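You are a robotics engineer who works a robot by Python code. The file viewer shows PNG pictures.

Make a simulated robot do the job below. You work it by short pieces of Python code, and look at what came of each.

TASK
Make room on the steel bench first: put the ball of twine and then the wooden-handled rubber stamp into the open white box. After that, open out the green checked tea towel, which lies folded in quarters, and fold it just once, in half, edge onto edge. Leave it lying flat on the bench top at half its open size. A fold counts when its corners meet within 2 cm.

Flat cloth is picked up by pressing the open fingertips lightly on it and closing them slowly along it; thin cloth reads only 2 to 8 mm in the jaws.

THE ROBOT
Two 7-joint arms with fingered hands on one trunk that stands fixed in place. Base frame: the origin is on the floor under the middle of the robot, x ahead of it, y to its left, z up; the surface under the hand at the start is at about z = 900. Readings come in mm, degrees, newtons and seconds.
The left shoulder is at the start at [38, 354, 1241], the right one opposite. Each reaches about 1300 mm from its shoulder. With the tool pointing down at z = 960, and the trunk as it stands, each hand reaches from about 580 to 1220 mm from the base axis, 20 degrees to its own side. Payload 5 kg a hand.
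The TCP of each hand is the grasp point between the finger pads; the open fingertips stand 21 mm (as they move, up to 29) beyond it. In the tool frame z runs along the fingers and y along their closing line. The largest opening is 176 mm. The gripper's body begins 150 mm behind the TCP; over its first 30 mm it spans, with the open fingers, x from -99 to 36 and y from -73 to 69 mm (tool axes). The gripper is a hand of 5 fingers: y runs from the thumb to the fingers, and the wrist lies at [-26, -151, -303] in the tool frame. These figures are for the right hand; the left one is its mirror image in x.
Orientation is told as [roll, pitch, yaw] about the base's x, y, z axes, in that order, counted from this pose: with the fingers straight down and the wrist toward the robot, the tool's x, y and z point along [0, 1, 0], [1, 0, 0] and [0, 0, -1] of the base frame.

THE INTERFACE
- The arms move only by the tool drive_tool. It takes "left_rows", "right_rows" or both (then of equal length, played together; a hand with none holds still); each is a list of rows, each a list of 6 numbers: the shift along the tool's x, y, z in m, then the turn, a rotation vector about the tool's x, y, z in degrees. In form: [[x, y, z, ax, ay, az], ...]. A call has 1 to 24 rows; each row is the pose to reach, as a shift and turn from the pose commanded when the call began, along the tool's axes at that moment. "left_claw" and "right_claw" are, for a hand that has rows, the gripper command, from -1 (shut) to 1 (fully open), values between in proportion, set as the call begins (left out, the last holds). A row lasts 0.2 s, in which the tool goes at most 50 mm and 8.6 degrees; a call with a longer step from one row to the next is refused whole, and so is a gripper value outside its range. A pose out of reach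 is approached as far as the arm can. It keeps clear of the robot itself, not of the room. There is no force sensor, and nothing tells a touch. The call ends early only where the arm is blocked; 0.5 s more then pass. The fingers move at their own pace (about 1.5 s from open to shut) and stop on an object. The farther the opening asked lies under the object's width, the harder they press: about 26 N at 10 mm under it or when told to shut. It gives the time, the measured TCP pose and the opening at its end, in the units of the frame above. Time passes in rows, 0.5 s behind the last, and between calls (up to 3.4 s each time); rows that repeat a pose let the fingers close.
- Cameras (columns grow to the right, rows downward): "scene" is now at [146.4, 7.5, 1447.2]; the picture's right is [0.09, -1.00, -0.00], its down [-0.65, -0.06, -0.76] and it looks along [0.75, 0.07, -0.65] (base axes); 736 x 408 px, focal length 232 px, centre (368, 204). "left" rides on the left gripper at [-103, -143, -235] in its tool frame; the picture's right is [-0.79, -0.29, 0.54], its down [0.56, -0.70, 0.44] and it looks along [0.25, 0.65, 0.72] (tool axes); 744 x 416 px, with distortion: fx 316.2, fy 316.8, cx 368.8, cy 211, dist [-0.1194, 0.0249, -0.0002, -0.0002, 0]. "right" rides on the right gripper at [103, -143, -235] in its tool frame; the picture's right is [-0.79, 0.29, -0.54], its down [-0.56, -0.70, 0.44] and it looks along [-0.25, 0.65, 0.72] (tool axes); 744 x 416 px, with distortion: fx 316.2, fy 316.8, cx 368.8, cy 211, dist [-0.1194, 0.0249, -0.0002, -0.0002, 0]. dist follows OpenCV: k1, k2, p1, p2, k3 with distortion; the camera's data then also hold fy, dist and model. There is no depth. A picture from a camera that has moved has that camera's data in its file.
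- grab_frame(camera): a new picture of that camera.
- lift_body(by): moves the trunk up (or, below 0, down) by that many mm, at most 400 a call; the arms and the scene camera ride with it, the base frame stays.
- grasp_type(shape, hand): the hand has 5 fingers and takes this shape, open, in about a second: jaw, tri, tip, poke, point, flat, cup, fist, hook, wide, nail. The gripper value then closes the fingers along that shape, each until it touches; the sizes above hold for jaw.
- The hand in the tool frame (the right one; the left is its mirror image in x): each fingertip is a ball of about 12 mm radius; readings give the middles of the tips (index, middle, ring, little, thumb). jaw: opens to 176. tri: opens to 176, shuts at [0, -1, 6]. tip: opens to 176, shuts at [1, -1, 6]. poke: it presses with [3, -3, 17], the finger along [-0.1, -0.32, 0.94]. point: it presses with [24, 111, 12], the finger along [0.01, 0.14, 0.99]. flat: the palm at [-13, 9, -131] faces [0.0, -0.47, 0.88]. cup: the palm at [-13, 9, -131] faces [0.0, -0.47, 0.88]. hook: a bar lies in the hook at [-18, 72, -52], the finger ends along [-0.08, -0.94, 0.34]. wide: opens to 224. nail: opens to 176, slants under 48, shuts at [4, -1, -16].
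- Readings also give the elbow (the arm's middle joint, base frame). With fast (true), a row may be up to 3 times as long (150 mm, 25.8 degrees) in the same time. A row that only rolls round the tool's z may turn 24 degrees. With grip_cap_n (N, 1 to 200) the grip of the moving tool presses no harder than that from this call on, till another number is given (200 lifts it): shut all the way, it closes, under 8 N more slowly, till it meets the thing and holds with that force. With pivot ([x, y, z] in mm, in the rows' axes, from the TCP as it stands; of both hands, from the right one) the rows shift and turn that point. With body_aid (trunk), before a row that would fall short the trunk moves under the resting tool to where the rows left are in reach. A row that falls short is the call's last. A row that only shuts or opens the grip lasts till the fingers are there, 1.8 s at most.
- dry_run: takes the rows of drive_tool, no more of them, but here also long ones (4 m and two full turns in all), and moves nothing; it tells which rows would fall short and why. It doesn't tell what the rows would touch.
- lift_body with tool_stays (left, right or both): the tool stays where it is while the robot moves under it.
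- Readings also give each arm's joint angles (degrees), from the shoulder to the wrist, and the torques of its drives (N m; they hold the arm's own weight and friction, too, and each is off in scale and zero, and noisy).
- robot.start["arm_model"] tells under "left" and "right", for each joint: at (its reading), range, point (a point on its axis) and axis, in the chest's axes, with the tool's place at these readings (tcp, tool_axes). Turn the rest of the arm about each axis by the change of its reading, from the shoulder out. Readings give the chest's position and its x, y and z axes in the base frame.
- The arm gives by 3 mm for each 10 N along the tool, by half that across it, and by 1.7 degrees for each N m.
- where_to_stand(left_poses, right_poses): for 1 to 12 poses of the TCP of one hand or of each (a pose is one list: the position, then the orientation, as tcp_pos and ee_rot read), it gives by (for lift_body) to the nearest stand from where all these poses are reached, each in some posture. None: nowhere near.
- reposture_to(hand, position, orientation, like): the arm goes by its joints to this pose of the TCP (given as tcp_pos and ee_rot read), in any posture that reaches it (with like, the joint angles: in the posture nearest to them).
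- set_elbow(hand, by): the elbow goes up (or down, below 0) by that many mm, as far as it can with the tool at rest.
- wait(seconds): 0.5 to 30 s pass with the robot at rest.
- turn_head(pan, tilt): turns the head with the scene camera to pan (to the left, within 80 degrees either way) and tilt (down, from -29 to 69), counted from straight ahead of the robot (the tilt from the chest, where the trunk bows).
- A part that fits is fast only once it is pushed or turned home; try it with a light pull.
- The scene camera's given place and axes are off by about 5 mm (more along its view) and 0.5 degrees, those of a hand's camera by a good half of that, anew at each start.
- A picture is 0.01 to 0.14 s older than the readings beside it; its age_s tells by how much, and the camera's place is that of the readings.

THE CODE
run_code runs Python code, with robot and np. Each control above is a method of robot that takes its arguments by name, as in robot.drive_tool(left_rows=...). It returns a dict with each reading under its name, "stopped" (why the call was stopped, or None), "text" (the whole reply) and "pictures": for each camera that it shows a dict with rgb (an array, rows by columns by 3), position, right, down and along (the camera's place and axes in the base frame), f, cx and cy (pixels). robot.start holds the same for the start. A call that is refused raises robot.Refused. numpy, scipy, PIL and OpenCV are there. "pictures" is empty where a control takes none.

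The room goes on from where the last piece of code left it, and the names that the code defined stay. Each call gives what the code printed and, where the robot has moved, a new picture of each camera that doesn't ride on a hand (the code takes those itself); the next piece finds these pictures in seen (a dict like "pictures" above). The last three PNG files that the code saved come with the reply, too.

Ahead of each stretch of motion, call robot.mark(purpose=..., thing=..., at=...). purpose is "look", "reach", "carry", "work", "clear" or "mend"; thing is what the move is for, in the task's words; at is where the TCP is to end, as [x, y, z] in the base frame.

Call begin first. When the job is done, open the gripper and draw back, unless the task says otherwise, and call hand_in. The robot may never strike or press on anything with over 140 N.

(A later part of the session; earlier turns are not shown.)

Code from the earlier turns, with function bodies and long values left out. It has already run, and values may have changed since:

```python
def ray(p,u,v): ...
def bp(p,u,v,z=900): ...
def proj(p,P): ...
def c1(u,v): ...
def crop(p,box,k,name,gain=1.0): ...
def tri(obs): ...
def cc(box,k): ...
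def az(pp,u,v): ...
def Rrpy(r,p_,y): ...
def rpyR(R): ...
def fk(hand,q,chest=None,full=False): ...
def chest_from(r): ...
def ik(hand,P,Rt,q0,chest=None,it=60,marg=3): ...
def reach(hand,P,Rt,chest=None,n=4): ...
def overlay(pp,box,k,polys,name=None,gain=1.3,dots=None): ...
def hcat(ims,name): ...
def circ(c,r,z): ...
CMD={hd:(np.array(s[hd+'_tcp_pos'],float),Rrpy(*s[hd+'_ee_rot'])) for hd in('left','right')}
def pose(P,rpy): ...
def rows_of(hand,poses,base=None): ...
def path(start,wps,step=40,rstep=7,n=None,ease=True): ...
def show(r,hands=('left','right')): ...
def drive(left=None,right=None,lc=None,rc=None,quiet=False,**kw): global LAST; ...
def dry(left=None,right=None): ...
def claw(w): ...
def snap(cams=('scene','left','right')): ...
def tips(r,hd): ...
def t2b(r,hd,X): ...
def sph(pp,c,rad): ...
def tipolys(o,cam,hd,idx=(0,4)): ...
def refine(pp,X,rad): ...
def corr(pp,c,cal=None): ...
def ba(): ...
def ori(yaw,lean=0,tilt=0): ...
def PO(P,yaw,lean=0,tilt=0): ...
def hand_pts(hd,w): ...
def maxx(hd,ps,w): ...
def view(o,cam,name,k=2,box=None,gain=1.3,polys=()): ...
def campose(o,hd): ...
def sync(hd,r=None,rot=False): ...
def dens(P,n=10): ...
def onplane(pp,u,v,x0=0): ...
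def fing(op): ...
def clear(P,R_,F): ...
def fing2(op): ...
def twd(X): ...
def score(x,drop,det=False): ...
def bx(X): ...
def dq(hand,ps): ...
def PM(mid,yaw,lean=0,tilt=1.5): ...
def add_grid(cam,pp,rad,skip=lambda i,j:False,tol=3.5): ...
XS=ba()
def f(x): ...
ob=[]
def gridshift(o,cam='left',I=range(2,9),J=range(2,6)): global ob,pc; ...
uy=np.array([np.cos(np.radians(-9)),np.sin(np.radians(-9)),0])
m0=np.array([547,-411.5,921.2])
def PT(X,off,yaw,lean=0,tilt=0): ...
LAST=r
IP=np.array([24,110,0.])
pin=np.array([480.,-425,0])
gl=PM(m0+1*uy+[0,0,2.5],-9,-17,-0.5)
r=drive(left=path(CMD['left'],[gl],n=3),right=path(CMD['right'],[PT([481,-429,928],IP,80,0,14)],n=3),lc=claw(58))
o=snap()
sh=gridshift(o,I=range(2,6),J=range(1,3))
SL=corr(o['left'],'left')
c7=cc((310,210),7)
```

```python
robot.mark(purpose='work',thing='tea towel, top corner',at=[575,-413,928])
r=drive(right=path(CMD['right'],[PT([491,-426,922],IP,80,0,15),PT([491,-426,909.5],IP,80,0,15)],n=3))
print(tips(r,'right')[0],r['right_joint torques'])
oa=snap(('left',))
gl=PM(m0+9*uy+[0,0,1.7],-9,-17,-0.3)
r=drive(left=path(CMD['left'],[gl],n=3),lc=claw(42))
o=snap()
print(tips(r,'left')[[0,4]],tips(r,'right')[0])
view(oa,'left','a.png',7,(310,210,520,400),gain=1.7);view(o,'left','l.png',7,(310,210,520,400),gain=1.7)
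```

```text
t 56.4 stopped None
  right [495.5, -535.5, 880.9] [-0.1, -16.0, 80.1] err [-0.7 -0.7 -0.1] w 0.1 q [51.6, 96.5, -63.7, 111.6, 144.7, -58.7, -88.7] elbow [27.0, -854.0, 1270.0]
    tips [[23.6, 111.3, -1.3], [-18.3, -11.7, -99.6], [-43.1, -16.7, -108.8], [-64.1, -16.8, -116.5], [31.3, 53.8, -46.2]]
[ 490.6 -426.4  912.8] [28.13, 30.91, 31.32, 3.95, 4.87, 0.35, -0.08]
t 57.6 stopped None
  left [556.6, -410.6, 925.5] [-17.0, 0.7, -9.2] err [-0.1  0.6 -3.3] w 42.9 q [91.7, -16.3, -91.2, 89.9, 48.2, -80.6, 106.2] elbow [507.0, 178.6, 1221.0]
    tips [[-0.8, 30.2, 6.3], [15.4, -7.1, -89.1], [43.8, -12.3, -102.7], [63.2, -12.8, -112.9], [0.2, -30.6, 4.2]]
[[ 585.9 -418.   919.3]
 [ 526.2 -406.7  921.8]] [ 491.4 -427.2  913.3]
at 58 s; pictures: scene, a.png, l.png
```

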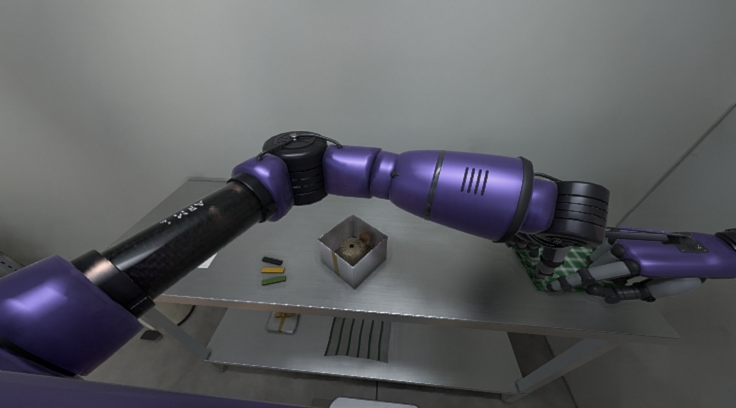

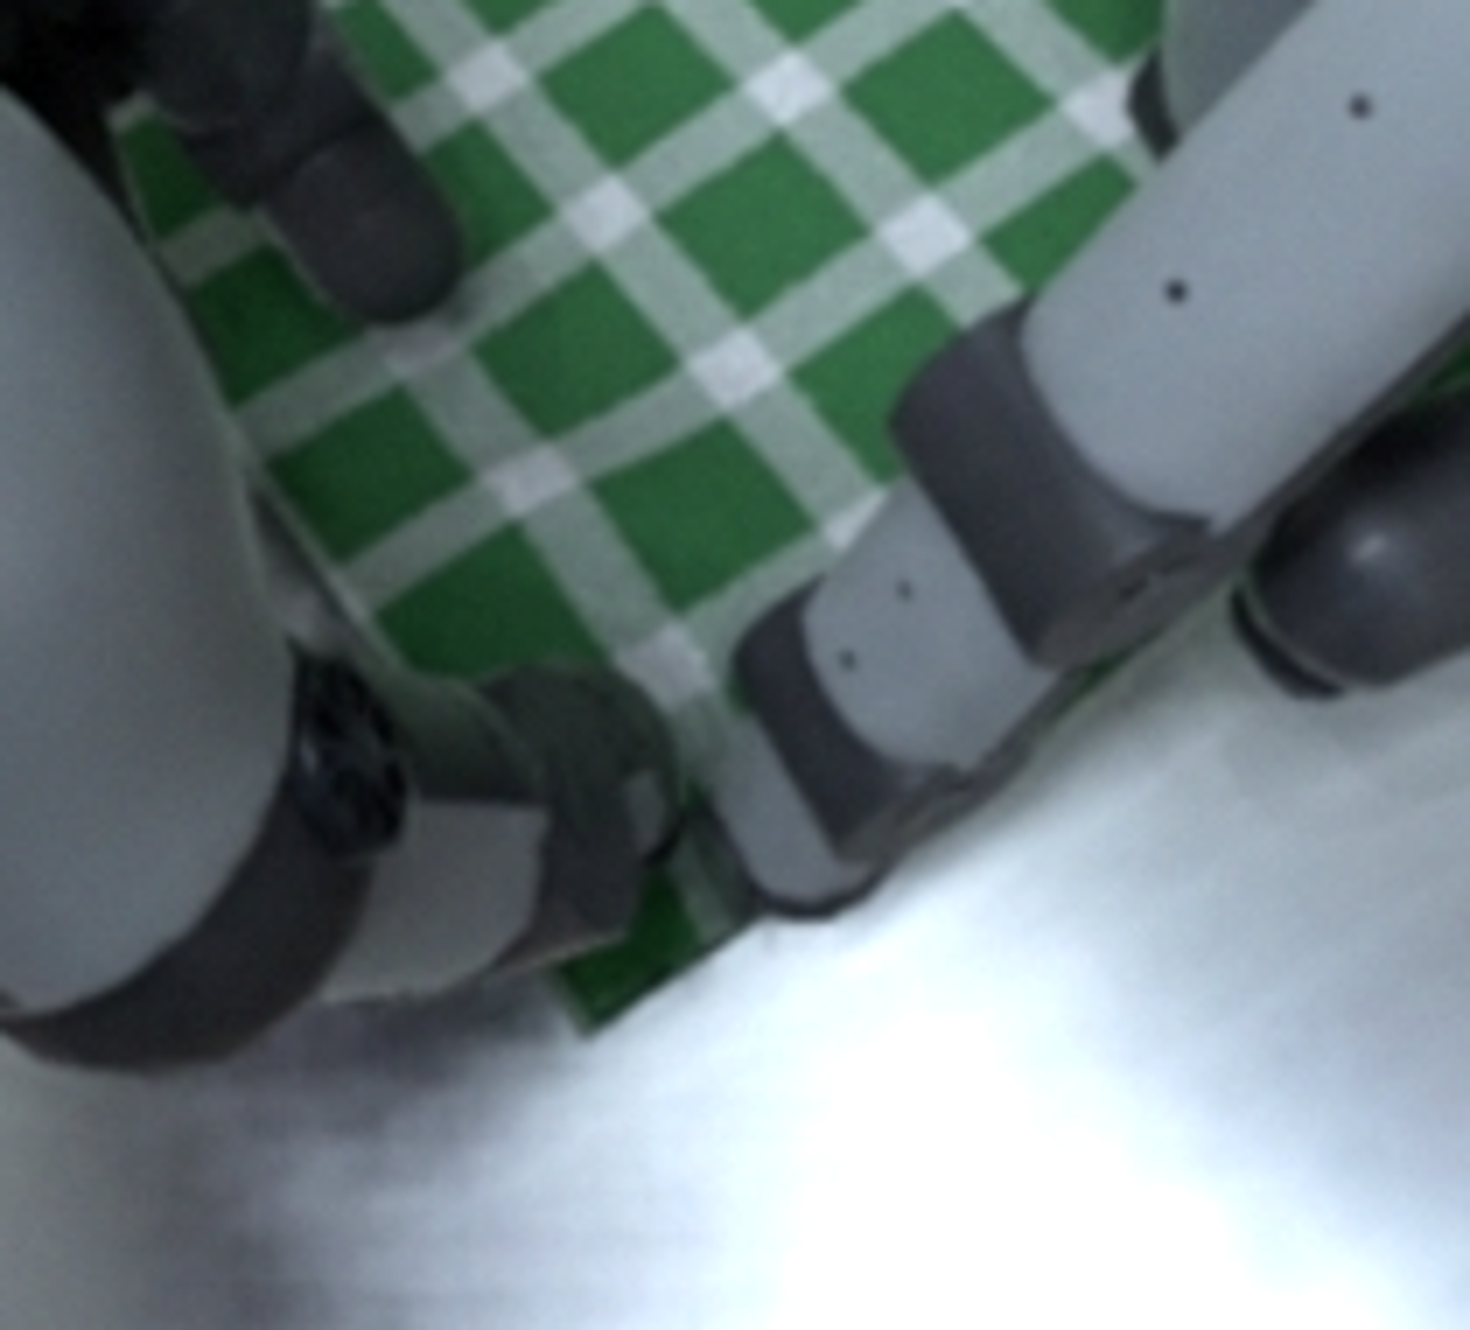

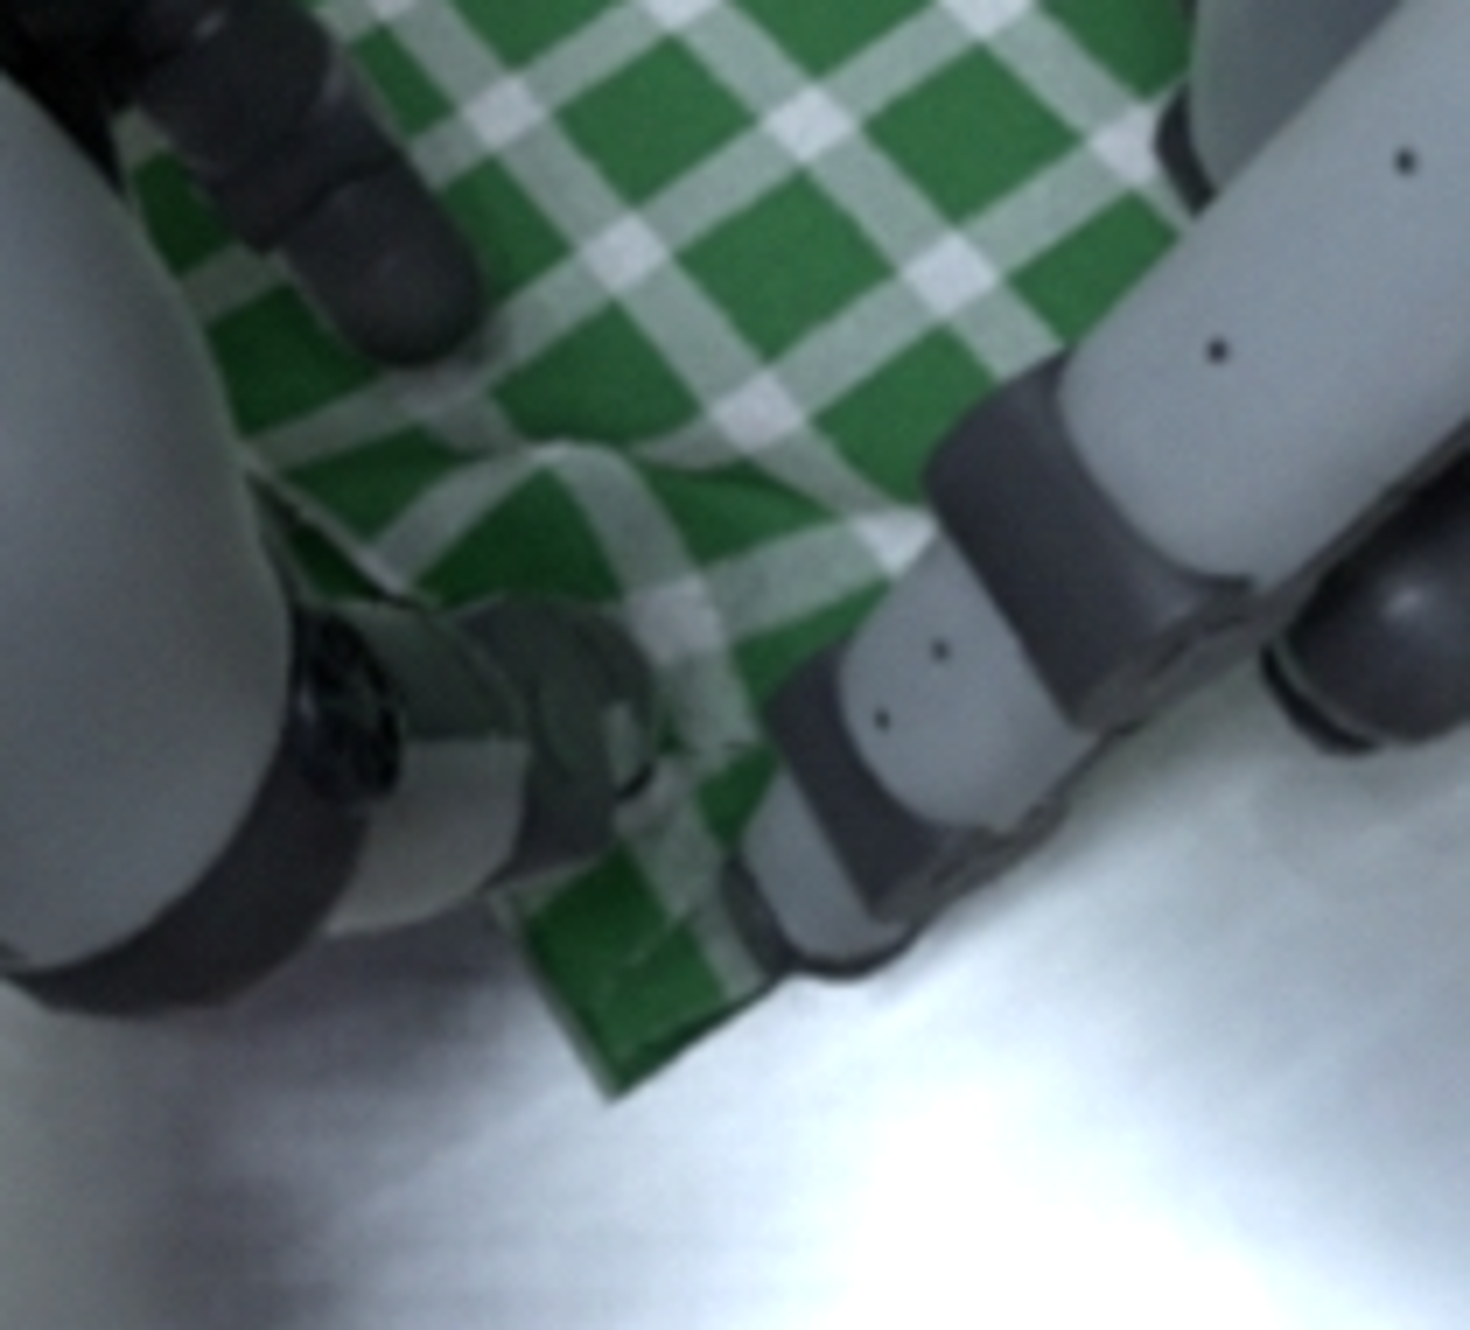

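```python
gl=PM(m0+19*uy+[0,0,1.2],-9,-17,-0.3)
r=drive(left=path(CMD['left'],[gl],n=3),lc=claw(22))
o=snap()
print(tips(r,'left')[[0,4]],tips(r,'right')[0])
view(o,'left','l.png',7,(310,210,520,400),gain=1.7);view(o,'right','r.png',7,(330,130,490,270),gain=1.6)
```

```text
t 59.1 stopped None
  left [567.0, -412.2, 924.7] [-16.9, 0.5, -9.3] err [ 0.4  0.6 -3.6] w 23.3 q [91.5, -16.4, -91.1, 88.5, 48.2, -79.8, 105.1] elbow [508.4, 177.7, 1218.0]
    tips [[-1.7, 16.7, 5.2], [15.2, -6.5, -87.1], [43.8, -11.8, -100.8], [63.5, -13.3, -112.3], [-1.8, -23.2, 4.1]]
[[ 582.9 -418.   920.1]
 [ 543.6 -411.3  921.5]] [ 491.5 -428.4  912.7]
at 60 s; pictures: scene, l.png, r.png
```

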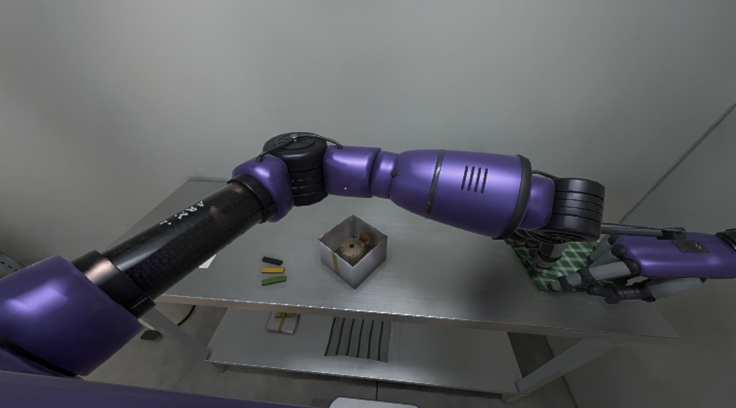

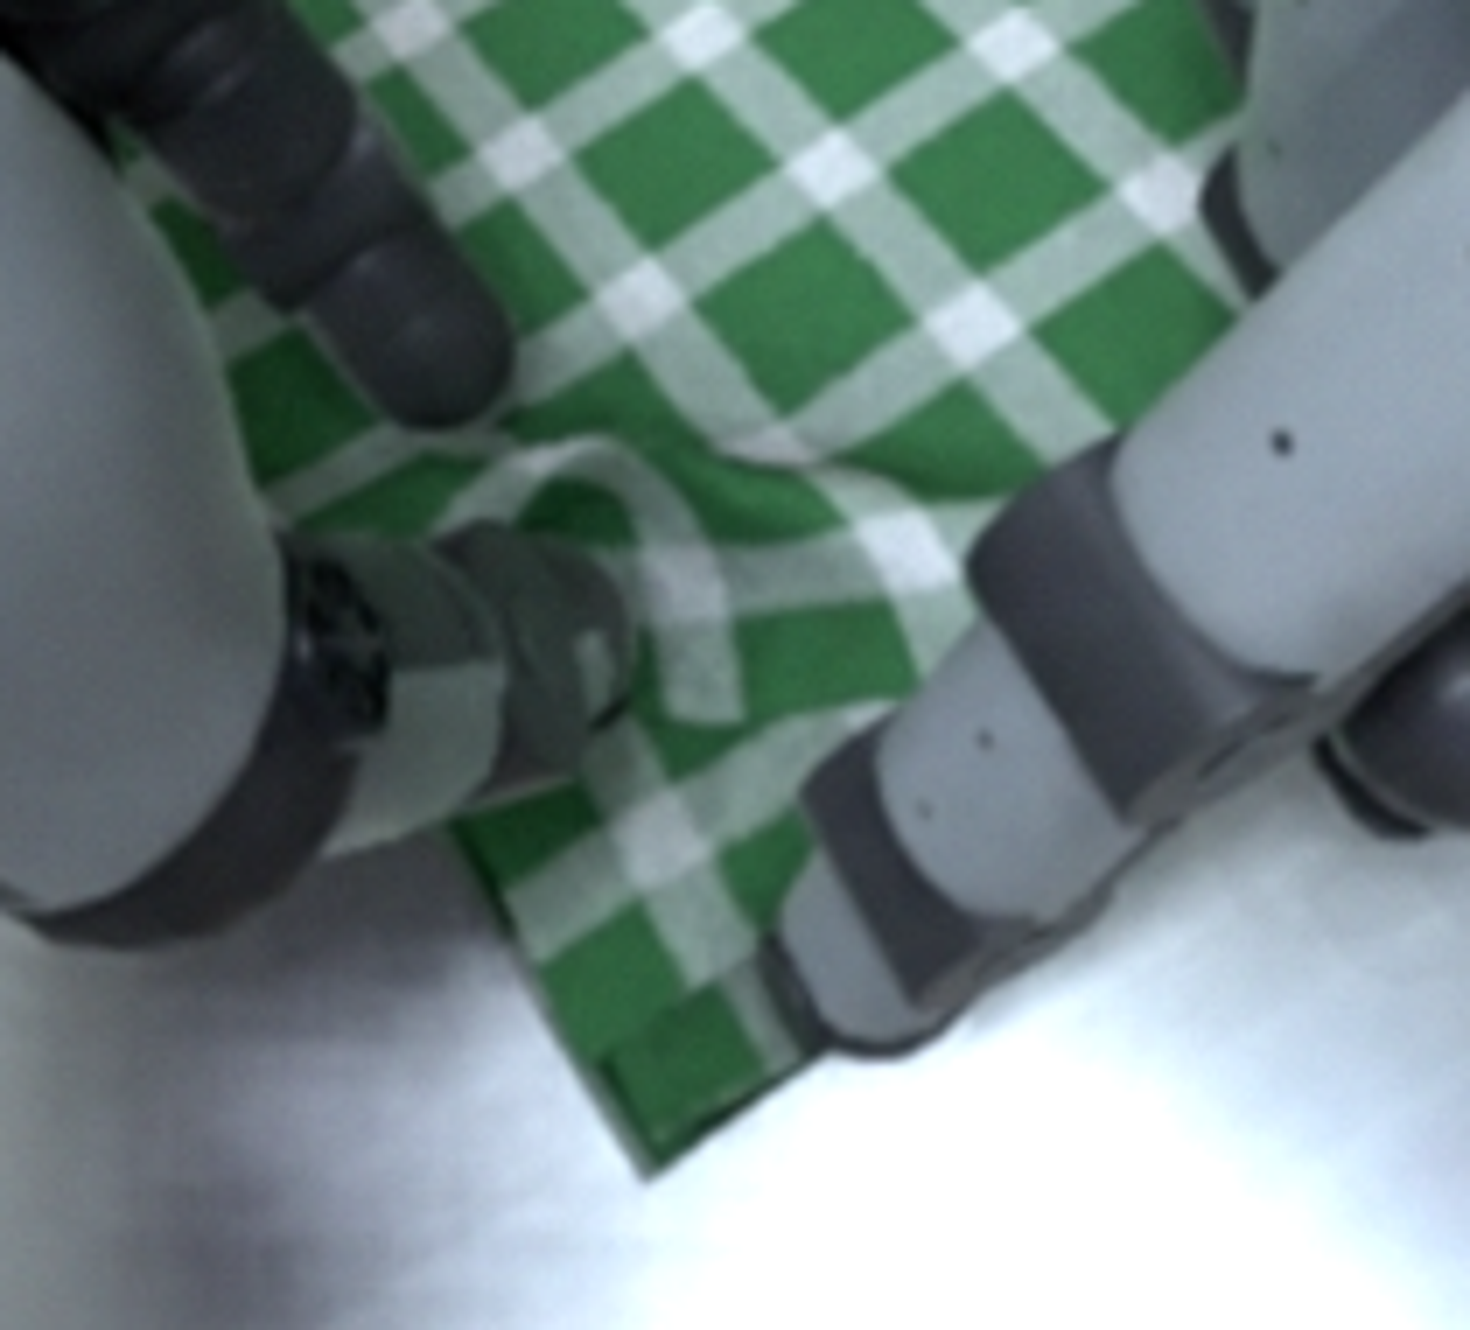

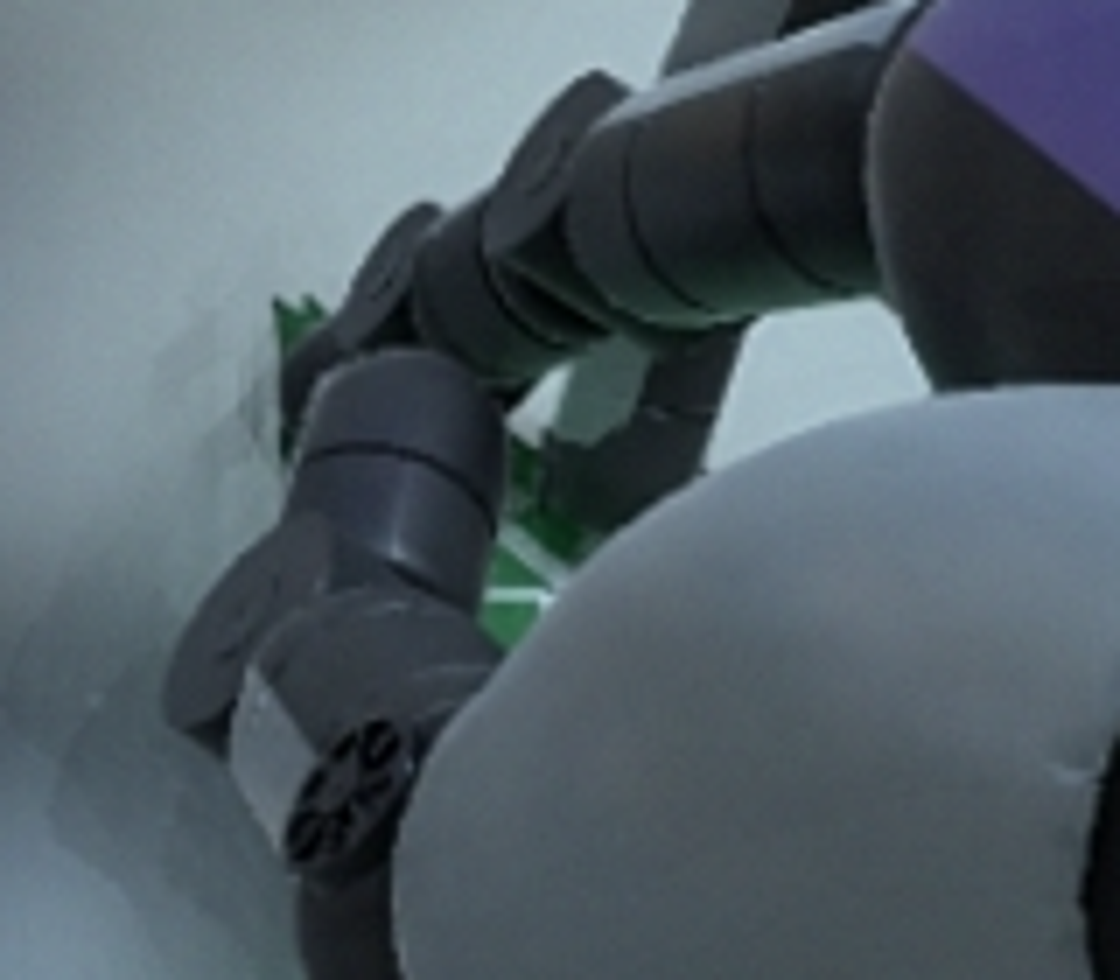

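```python
gl=PM(m0+27*uy+[0,0,1.0],-9,-17,-0.3)
r=drive(left=path(CMD['left'],[gl],n=3)+[gl]*2,lc=-1,grip_cap_n=7)
o=snap()
print(tips(r,'left')[[0,4]],tips(r,'right')[0])
view(o,'left','l.png',7,(310,210,520,400),gain=1.7)
```

```text
t 61.0 stopped None
  left [574.1, -413.4, 925.0] [-16.9, 0.4, -9.3] err [-0.4  0.6 -3.1] w 0.0 q [91.5, -16.4, -91.0, 87.6, 48.2, -79.3, 104.3] elbow [504.9, 175.9, 1219.3]
    tips [[-2.5, 10.6, 8.1], [14.6, -7.4, -89.5], [42.9, -12.4, -101.8], [63.3, -13.6, -112.8], [-0.5, -16.1, 6.9]]
[[ 583.7 -419.8  917.9]
 [ 557.8 -413.2  918.7]] [ 491.1 -428.2  912.8]
at 61 s; pictures: scene, l.png
```

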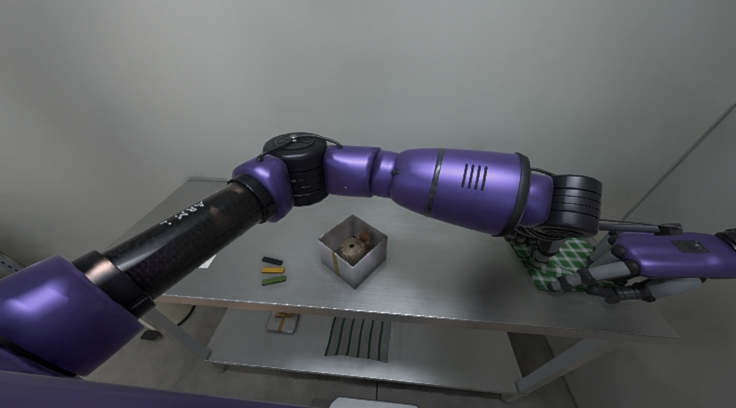

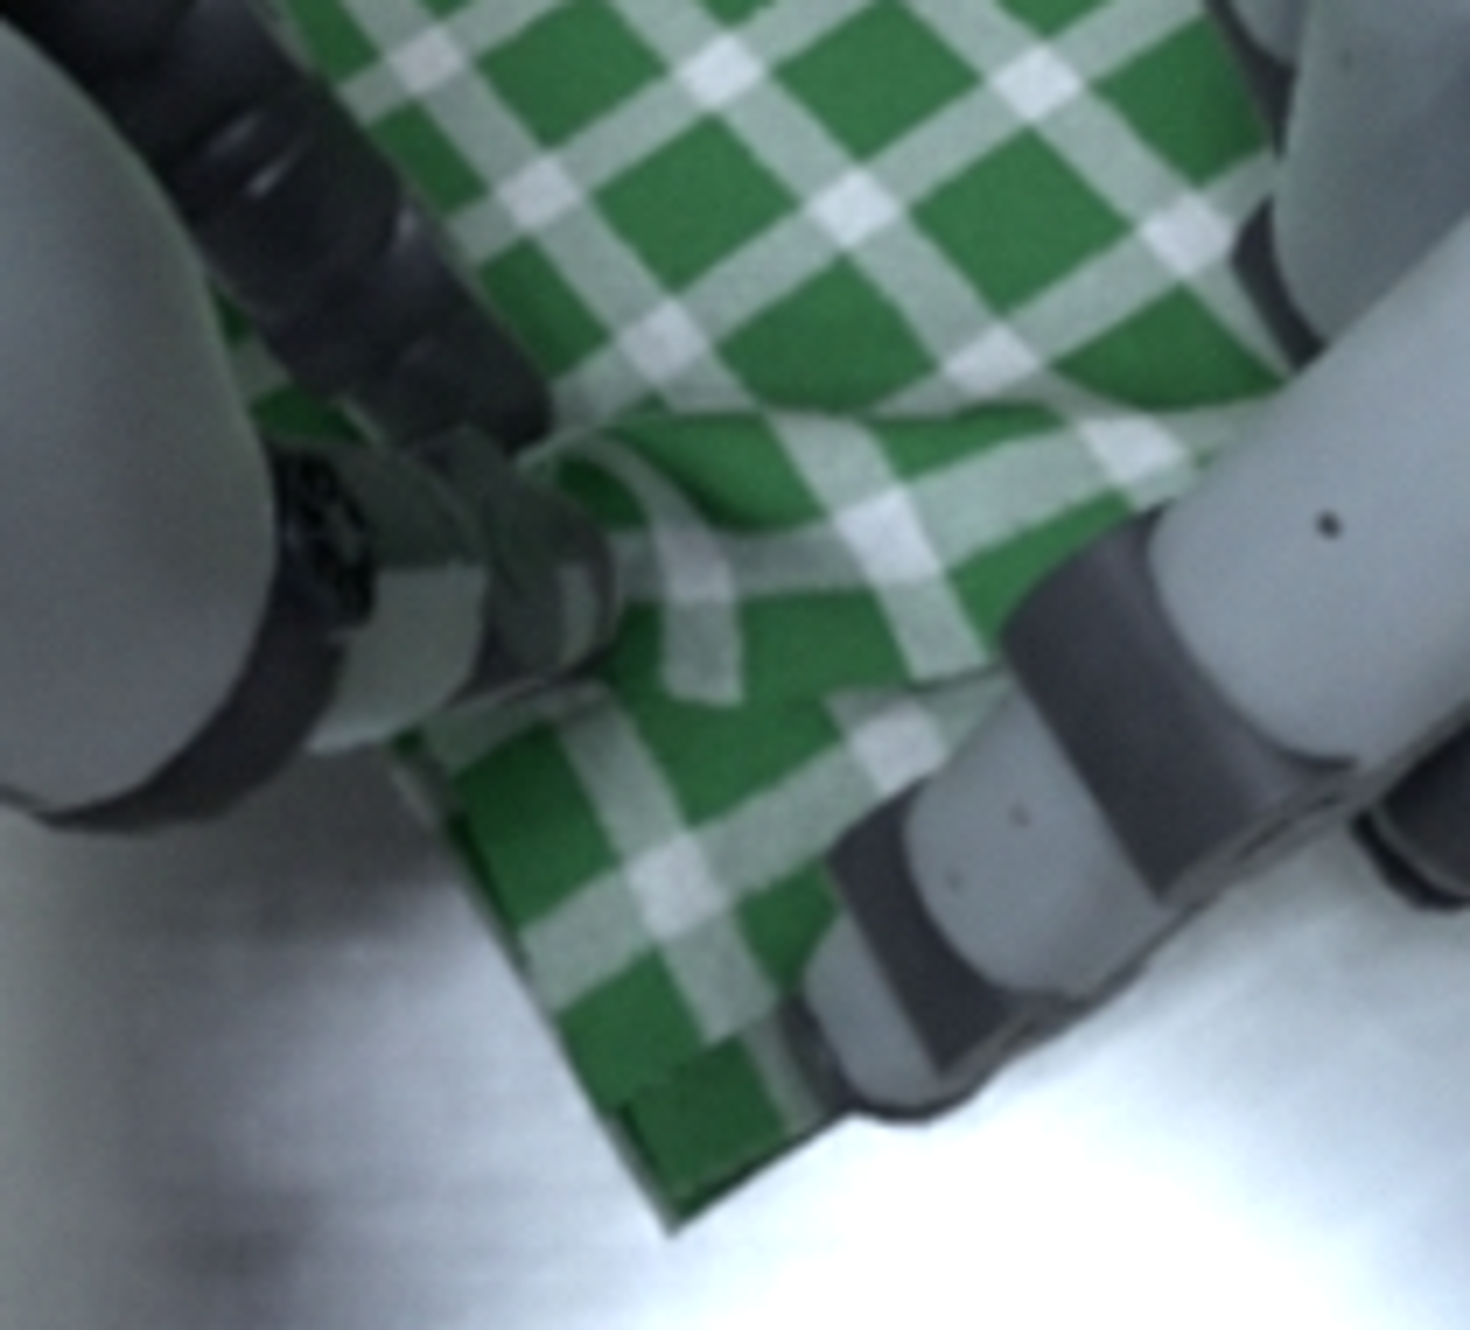

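```python
P0,Rg=CMD['left']
r=drive(left=[(P0+[0,0,0],Rg)]+path(CMD['left'],[(P0+[5,6,70],Rg)],step=18),lc=-1,grip_cap_n=22)
o=snap()
view(o,'left','l.png',4,(260,140,600,416),gain=1.5);view(o,'right','r.png',4,(290,60,560,300),gain=1.4)
```

```text
t 62.8 stopped None
  left [581.1, -409.0, 995.3] [-16.9, 0.4, -9.3] err [ 1.6 -1.  -2.8] w 0.0 q [95.6, -15.8, -86.4, 87.9, 52.4, -82.0, 101.7] elbow [506.5, 181.8, 1260.3]
    tips [[-5.2, 11.0, 10.0], [14.2, -3.8, -101.8], [44.2, -8.1, -113.7], [65.6, -9.4, -123.3], [-1.0, -14.3, 5.7]]
at 64 s; pictures: scene, l.png, r.png
```

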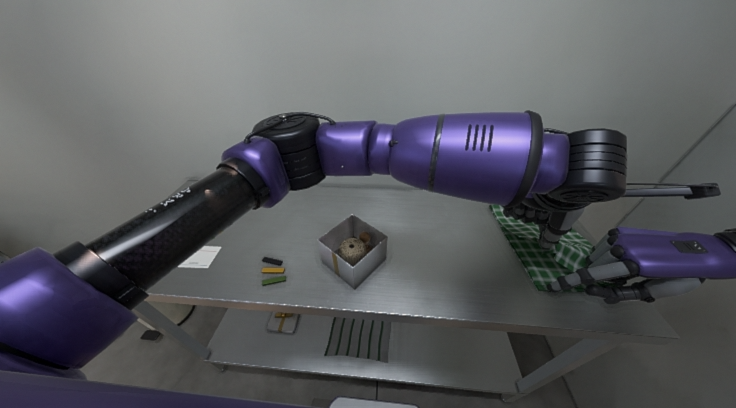

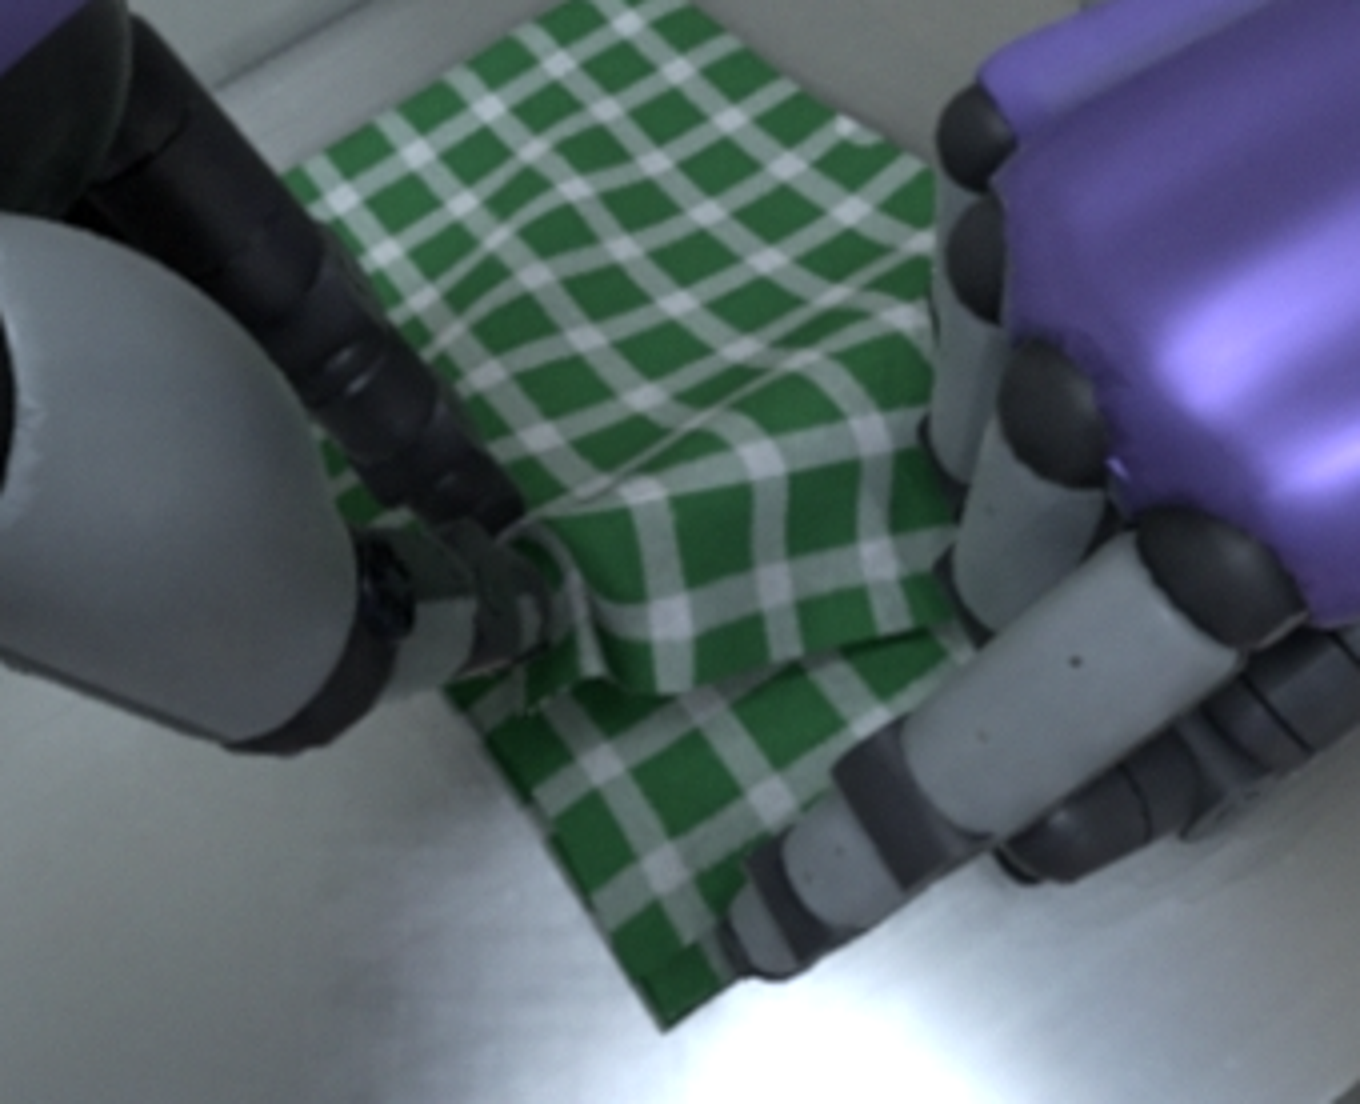

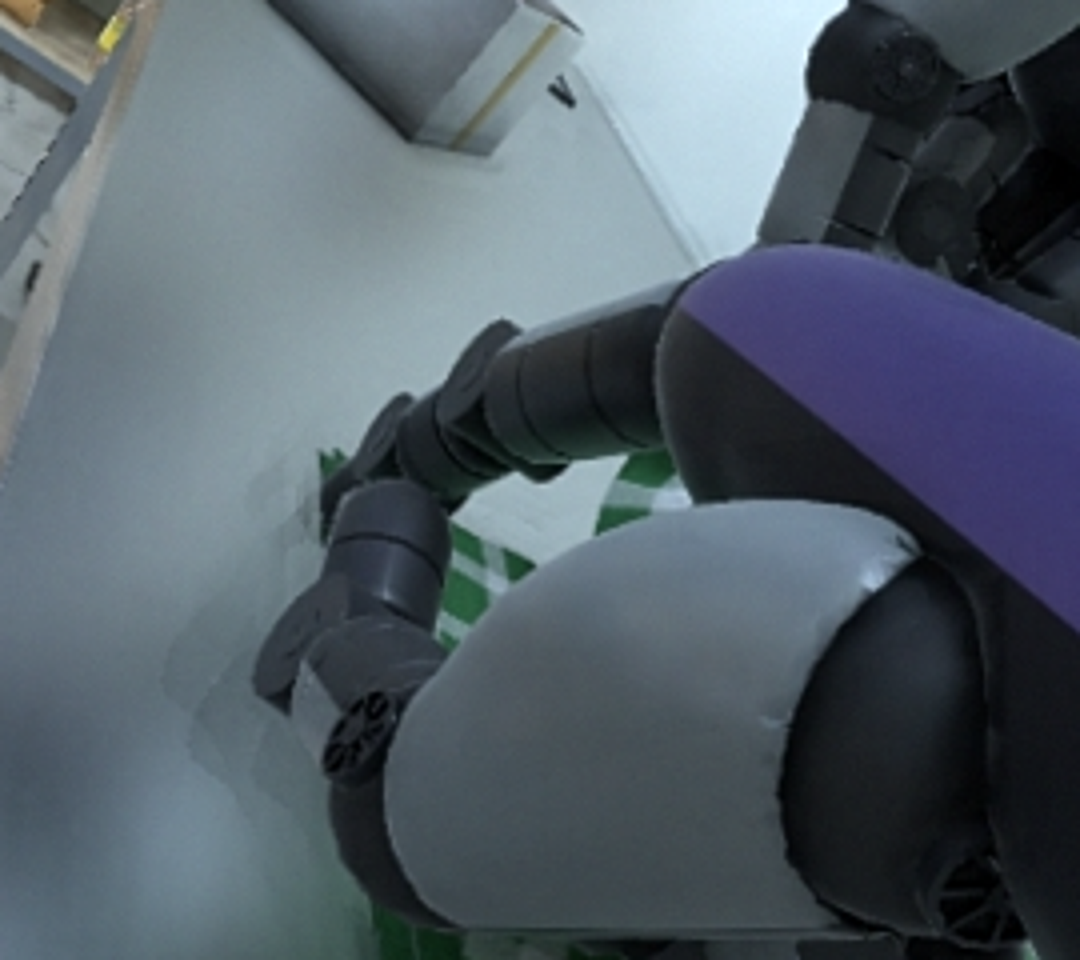

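```python
def chest_up(dz):
    c=chest_from(LAST);return (c[0]+[0,0,dz],c[1])
def follow(hand,start,wps,q,chest,verbose=False):
    worst=0;mx=[]
    for P,R_ in path(start,wps,step=50,rstep=10):
        q,e,pts=ik(hand,P,R_,q,chest,marg=1);worst=max(worst,e)
    return q,worst,pts
for dz in(0,150,300):
    ch=chest_up(dz);print('trunk',dz)
    for nm,ori_ in [('y-90 l45',(-90,45,0)),('y-90 t45',(-90,0,45)),('y-120 l20 t45',(-120,20,45)),('y-150 l0 t30',(-150,0,30)),('y-70 l30 t30',(-70,30,30))]:
        q,w,pts=follow('left',CMD['left'],[PO((620,-300,1250),-55,0,15),PO((620,-270,1640),*ori_)],LAST['left_joint angles'],ch)
        q2,w2,pts2=follow('left',PO((620,-270,1640),*ori_),[PO((820,0,1400),-90,35,5),PO((420,-30,935),-80,20,0),PO((650,-20,1100),-85,20,0),PO((830,-10,935),-90,25,0)],q,ch)
        print('  L',nm,q,round(w,3),'wrist',pts[5],'| later',round(w2,3))
    q,w,pts=follow('right',CMD['right'],[PO((560,-560,1050),40,30,0),PO((620,-330,1040),10,55,0),PO((820,-600,1400),20,10,35),PO((420,-610,935),50,0,0),PO((830,-600,935),20,0,28)],LAST['right_joint angles'],ch)
    print('  R',q,round(w,3))
```

```text
trunk 0
  L y-90 l45 [139.   -8.2 -62.1  59.4  89.7 -79.6 -24.1] 0.002 wrist [ 424.2 -119.2 1872.5] | later 0.026
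  L y-90 t45 [109.8   0.1 -42.2  68.4 106.5 -59.2 -11.9] 0.001 wrist [ 646.4   50.9 1747.1] | later 0.029
  L y-120 l20 t45 [108.9  -5.8 -35.9  56.5 117.9 -68.7 -42.4] 0.0 wrist [ 708.8   41.4 1740.9] | later 0.029
  L y-150 l0 t30 [ 119.1  -18.1  -26.2   23.   128.4 -108.1  -56.3] 0.431 wrist [ 780.8  -16.2 1751.5] | later 1.423
  L y-70 l30 t30 [133.1   1.4 -62.7  80.1  73.4 -68.6  22.1] 0.001 wrist [ 407.2  -61.9 1803.1] | later 0.027
  R [ 52.7  82.5 -56.7 104.3  80.8 -18.    2.4] 0.0
trunk 150
  L y-90 l45 [136.4   0.3 -76.6  82.8  90.6 -66.2  -9.1] 0.001 wrist [ 424.2 -119.3 1872.7] | later 0.001
  L y-90 t45 [103.   10.6 -57.2  85.7 112.  -43.7 -12.5] 0.002 wrist [ 646.4   51.2 1747.2] | later 0.001
  L y-120 l20 t45 [ 98.6   4.2 -49.8  75.4 125.2 -55.9 -45.6] 0.001 wrist [ 708.8   41.4 1741. ] | later 0.001
  L y-150 l0 t30 [ 121.3  -22.   -71.8   10.3  163.  -111.6  -75.4] 0.239 wrist [ 812.5  -78.1 1798.6] | later 1.358
  L y-70 l30 t30 [131.8   7.9 -76.5  98.5  66.9 -59.5  39.6] 0.001 wrist [ 407.2  -61.9 1803.1] | later 0.002
  R [ 52.2  77.6 -70.9  97.3  71.4  -3.9   6.9] 0.001
trunk 300
  L y-90 l45 [145.4   2.4 -98.8  98.1  90.3 -43.9   7. ] 0.002 wrist [ 424.2 -119.3 1872.7] | later 0.001
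  L y-90 t45 [100.9  18.2 -73.5  96.2 120.  -27.3 -21. ] 0.001 wrist [ 646.3   50.6 1747.5] | later 0.0
  L y-120 l20 t45 [ 138.9    6.8 -129.3   86.1   58.5   50.7   54.9] 0.001 wrist [ 708.7   41.4 1740.9] | later 0.002
  L y-150 l0 t30 [ 112.8  -22.   -80.    15.3  163.  -111.1  -82.7] 0.112 wrist [ 845.6 -115.5 1820.6] | later 0.178
  L y-70 l30 t30 [133.9   9.1 -92.4 111.1  52.7 -51.7  61.2] 0.001 wrist [ 407.2  -61.9 1803.1] | later 0.002
  R [ 30.3  65.7 -52.9  84.8 162.8  -3.8 -96.3] 0.001
at 64 s; pictures: none, as the robot has not moved
```

```python
robot.mark(purpose='work',thing='tea towel',at=[620,-300,1300])
pr_=path(CMD['right'],[PT([488,-432,945],IP,80,0,14),PO((490,-610,1010),62,12,6),PO((510,-660,1080),40,25,0)],step=30,rstep=6,n=12)
pl_=path(CMD['left'],[PO((600,-375,1110),-25,-10,5),PO((620,-300,1300),-58,3,16)],n=14)
print(dq('left',pl_),dq('right',pr_))
r=drive(left=pl_,right=pr_,lc=-1,grip_cap_n=14)
o=snap()
view(o,'left','l.png',2,gain=1.4);view(o,'right','r.png',2,gain=1.3);view(o,'scene','a.png',3,(380,40,736,340),gain=1.4)
```

```text
every row is in reach every row is in reach
t 68.7 stopped None
  left [623.0, -299.3, 1297.3] [2.8, -16.1, -58.3] err [ 3.   0.7 -2.7] w 0.0 q [120.5, 4.3, -80.8, 93.3, 80.9, -57.7, 42.5] elbow [485.0, 357.5, 1470.8]
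    tips [[-1.9, 10.6, 8.8], [14.2, -3.8, -101.8], [44.2, -8.1, -113.7], [65.6, -9.4, -123.3], [0.5, -12.8, 6.2]]
  right [506.8, -660.9, 1078.7] [25.2, -0.4, 40.1] err [-3.2 -0.9 -1.3] w 168.1 q [59.8, 98.5, -48.3, 98.0, 136.7, -79.4, -31.6] elbow [13.8, -852.6, 1286.2]
    tips [[24.3, 109.1, 0.5], [-18.3, -11.7, -99.6], [-43.1, -16.7, -108.8], [-64.1, -16.8, -116.5], [31.3, 53.8, -46.2]]
at 70 s; pictures: scene, l.png, r.png, a.png
```

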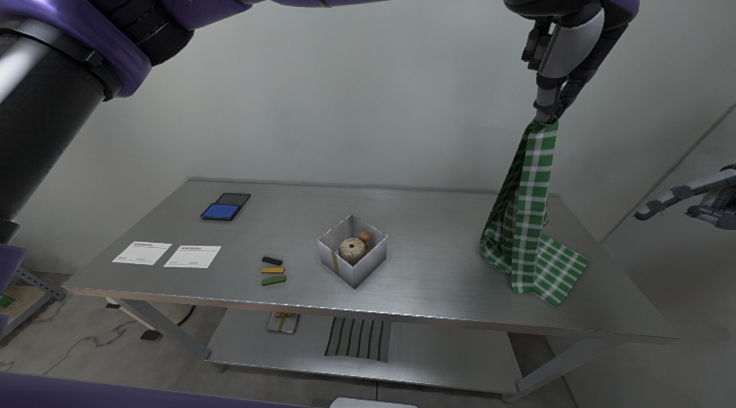

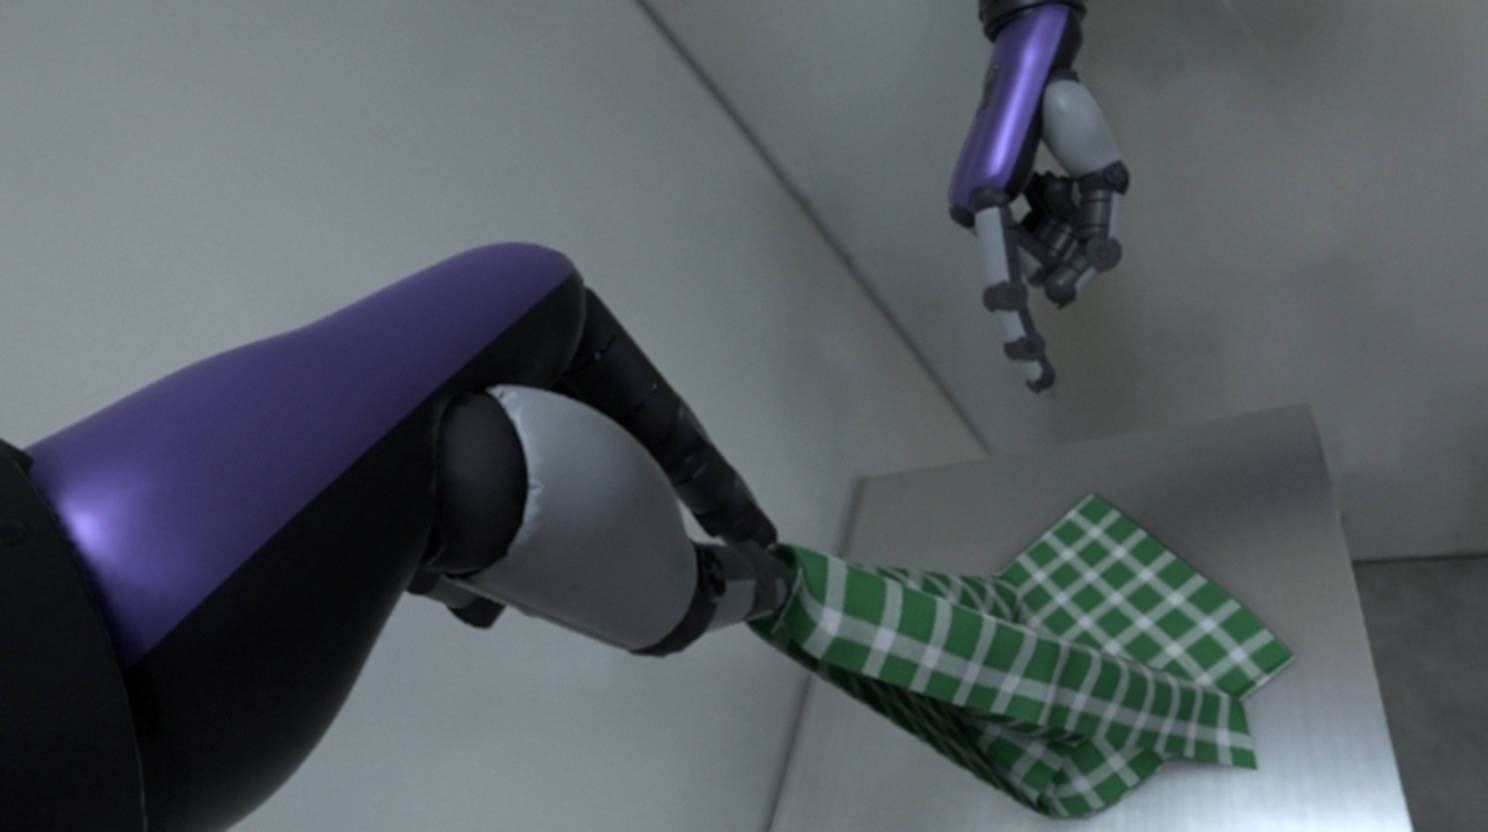

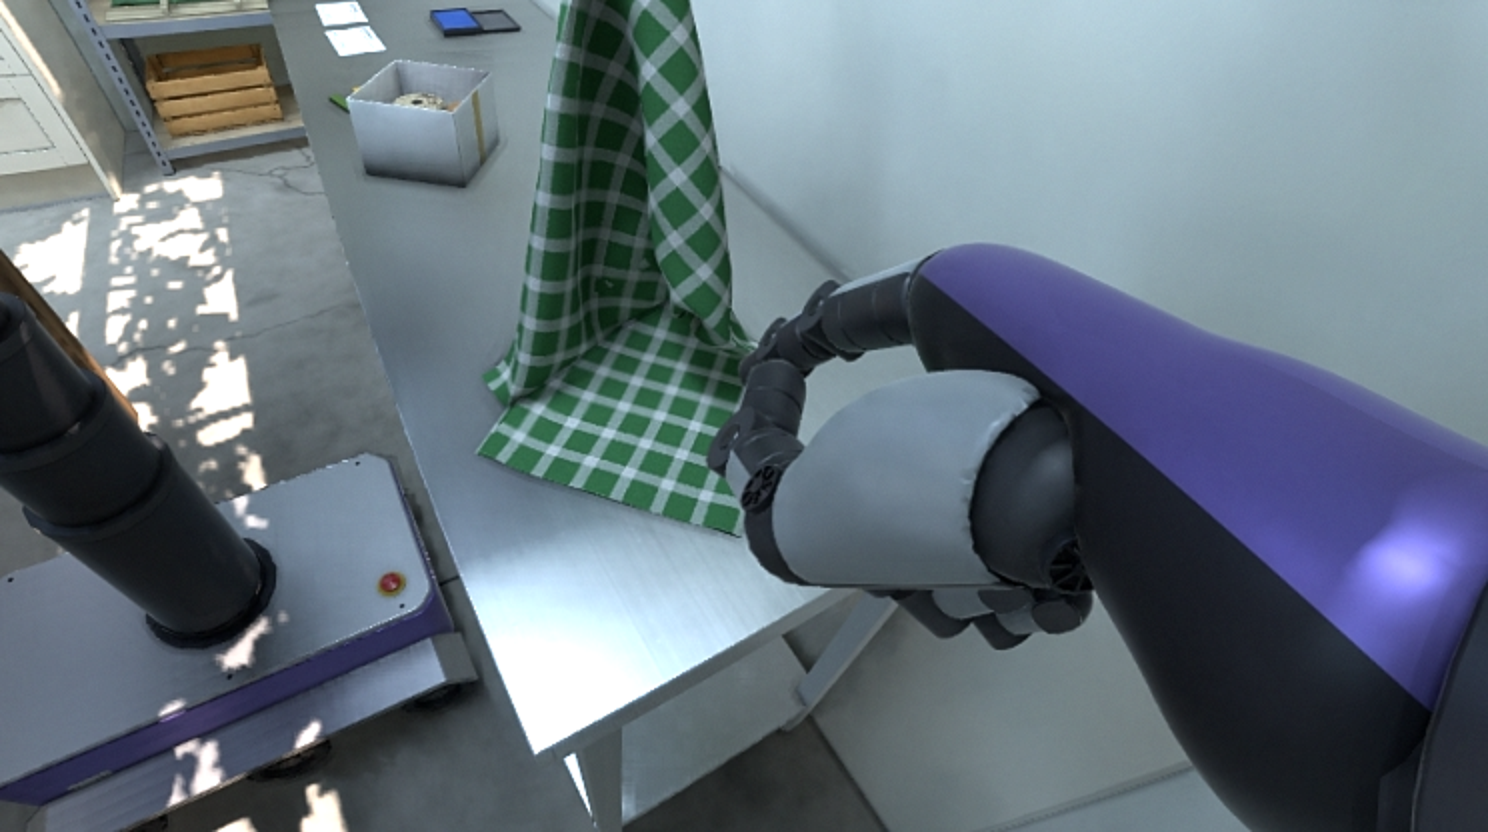

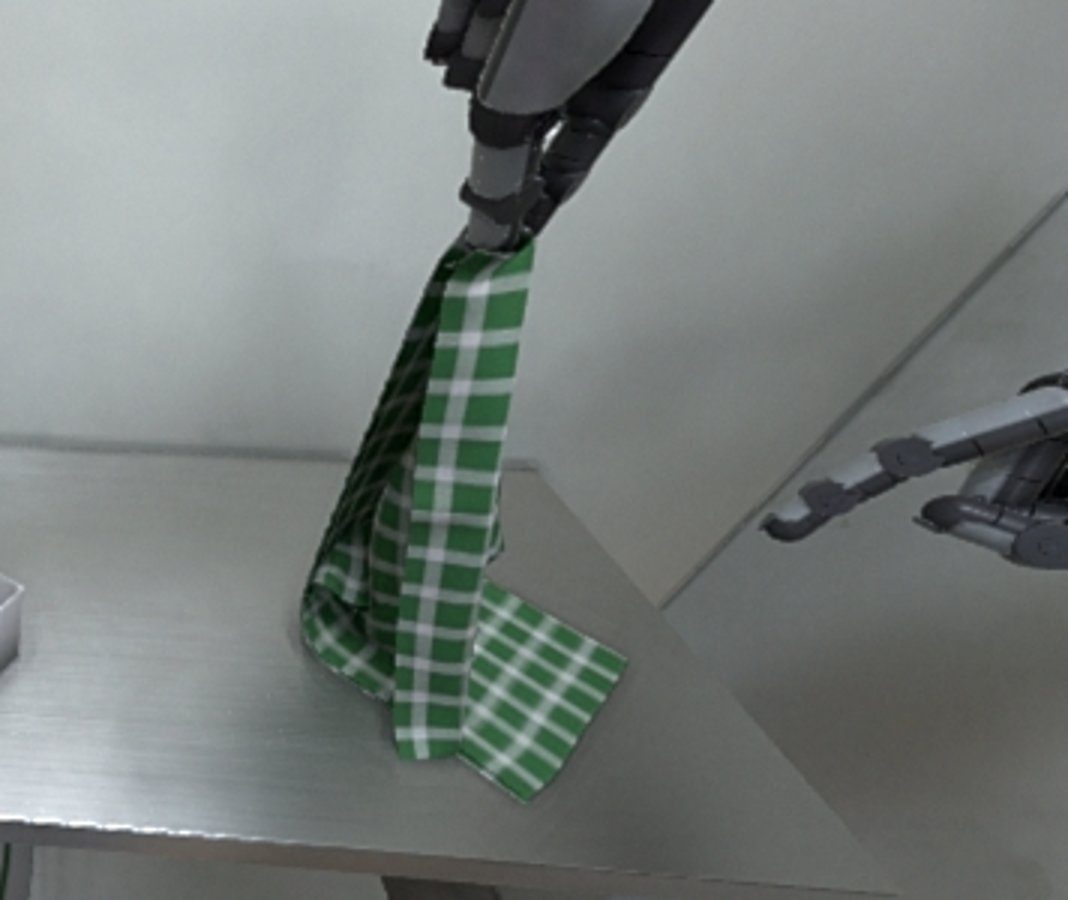

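```python
robot.mark(purpose='work',thing='tea towel',at=[640,-270,1630])
pl_=path(CMD['left'],[PO((640,-270,1630),-85,8,45)],step=28)
print(len(pl_),dq('left',pl_))
r=drive(left=pl_)
o=snap()
view(o,'left','l.png',2,gain=1.4);view(o,'right','r.png',2,gain=1.3);view(o,'scene','a.png',3,(380,0,736,340),gain=1.4)
```

```text
14 every row is in reach
t 74.7 stopped None
  left [639.9, -270.0, 1629.3] [8.0, -45.0, -85.0] err [-0.1  0.  -0.7] w 0.0 q [116.1, 8.0, -56.1, 77.3, 102.5, -46.6, -2.2] elbow [492.1, 390.5, 1447.6]
    tips [[-1.9, 10.6, 8.8], [14.2, -3.8, -101.8], [44.2, -8.1, -113.7], [65.6, -9.4, -123.3], [0.5, -12.8, 6.2]]
at 76 s; pictures: scene, l.png, r.png, a.png
```

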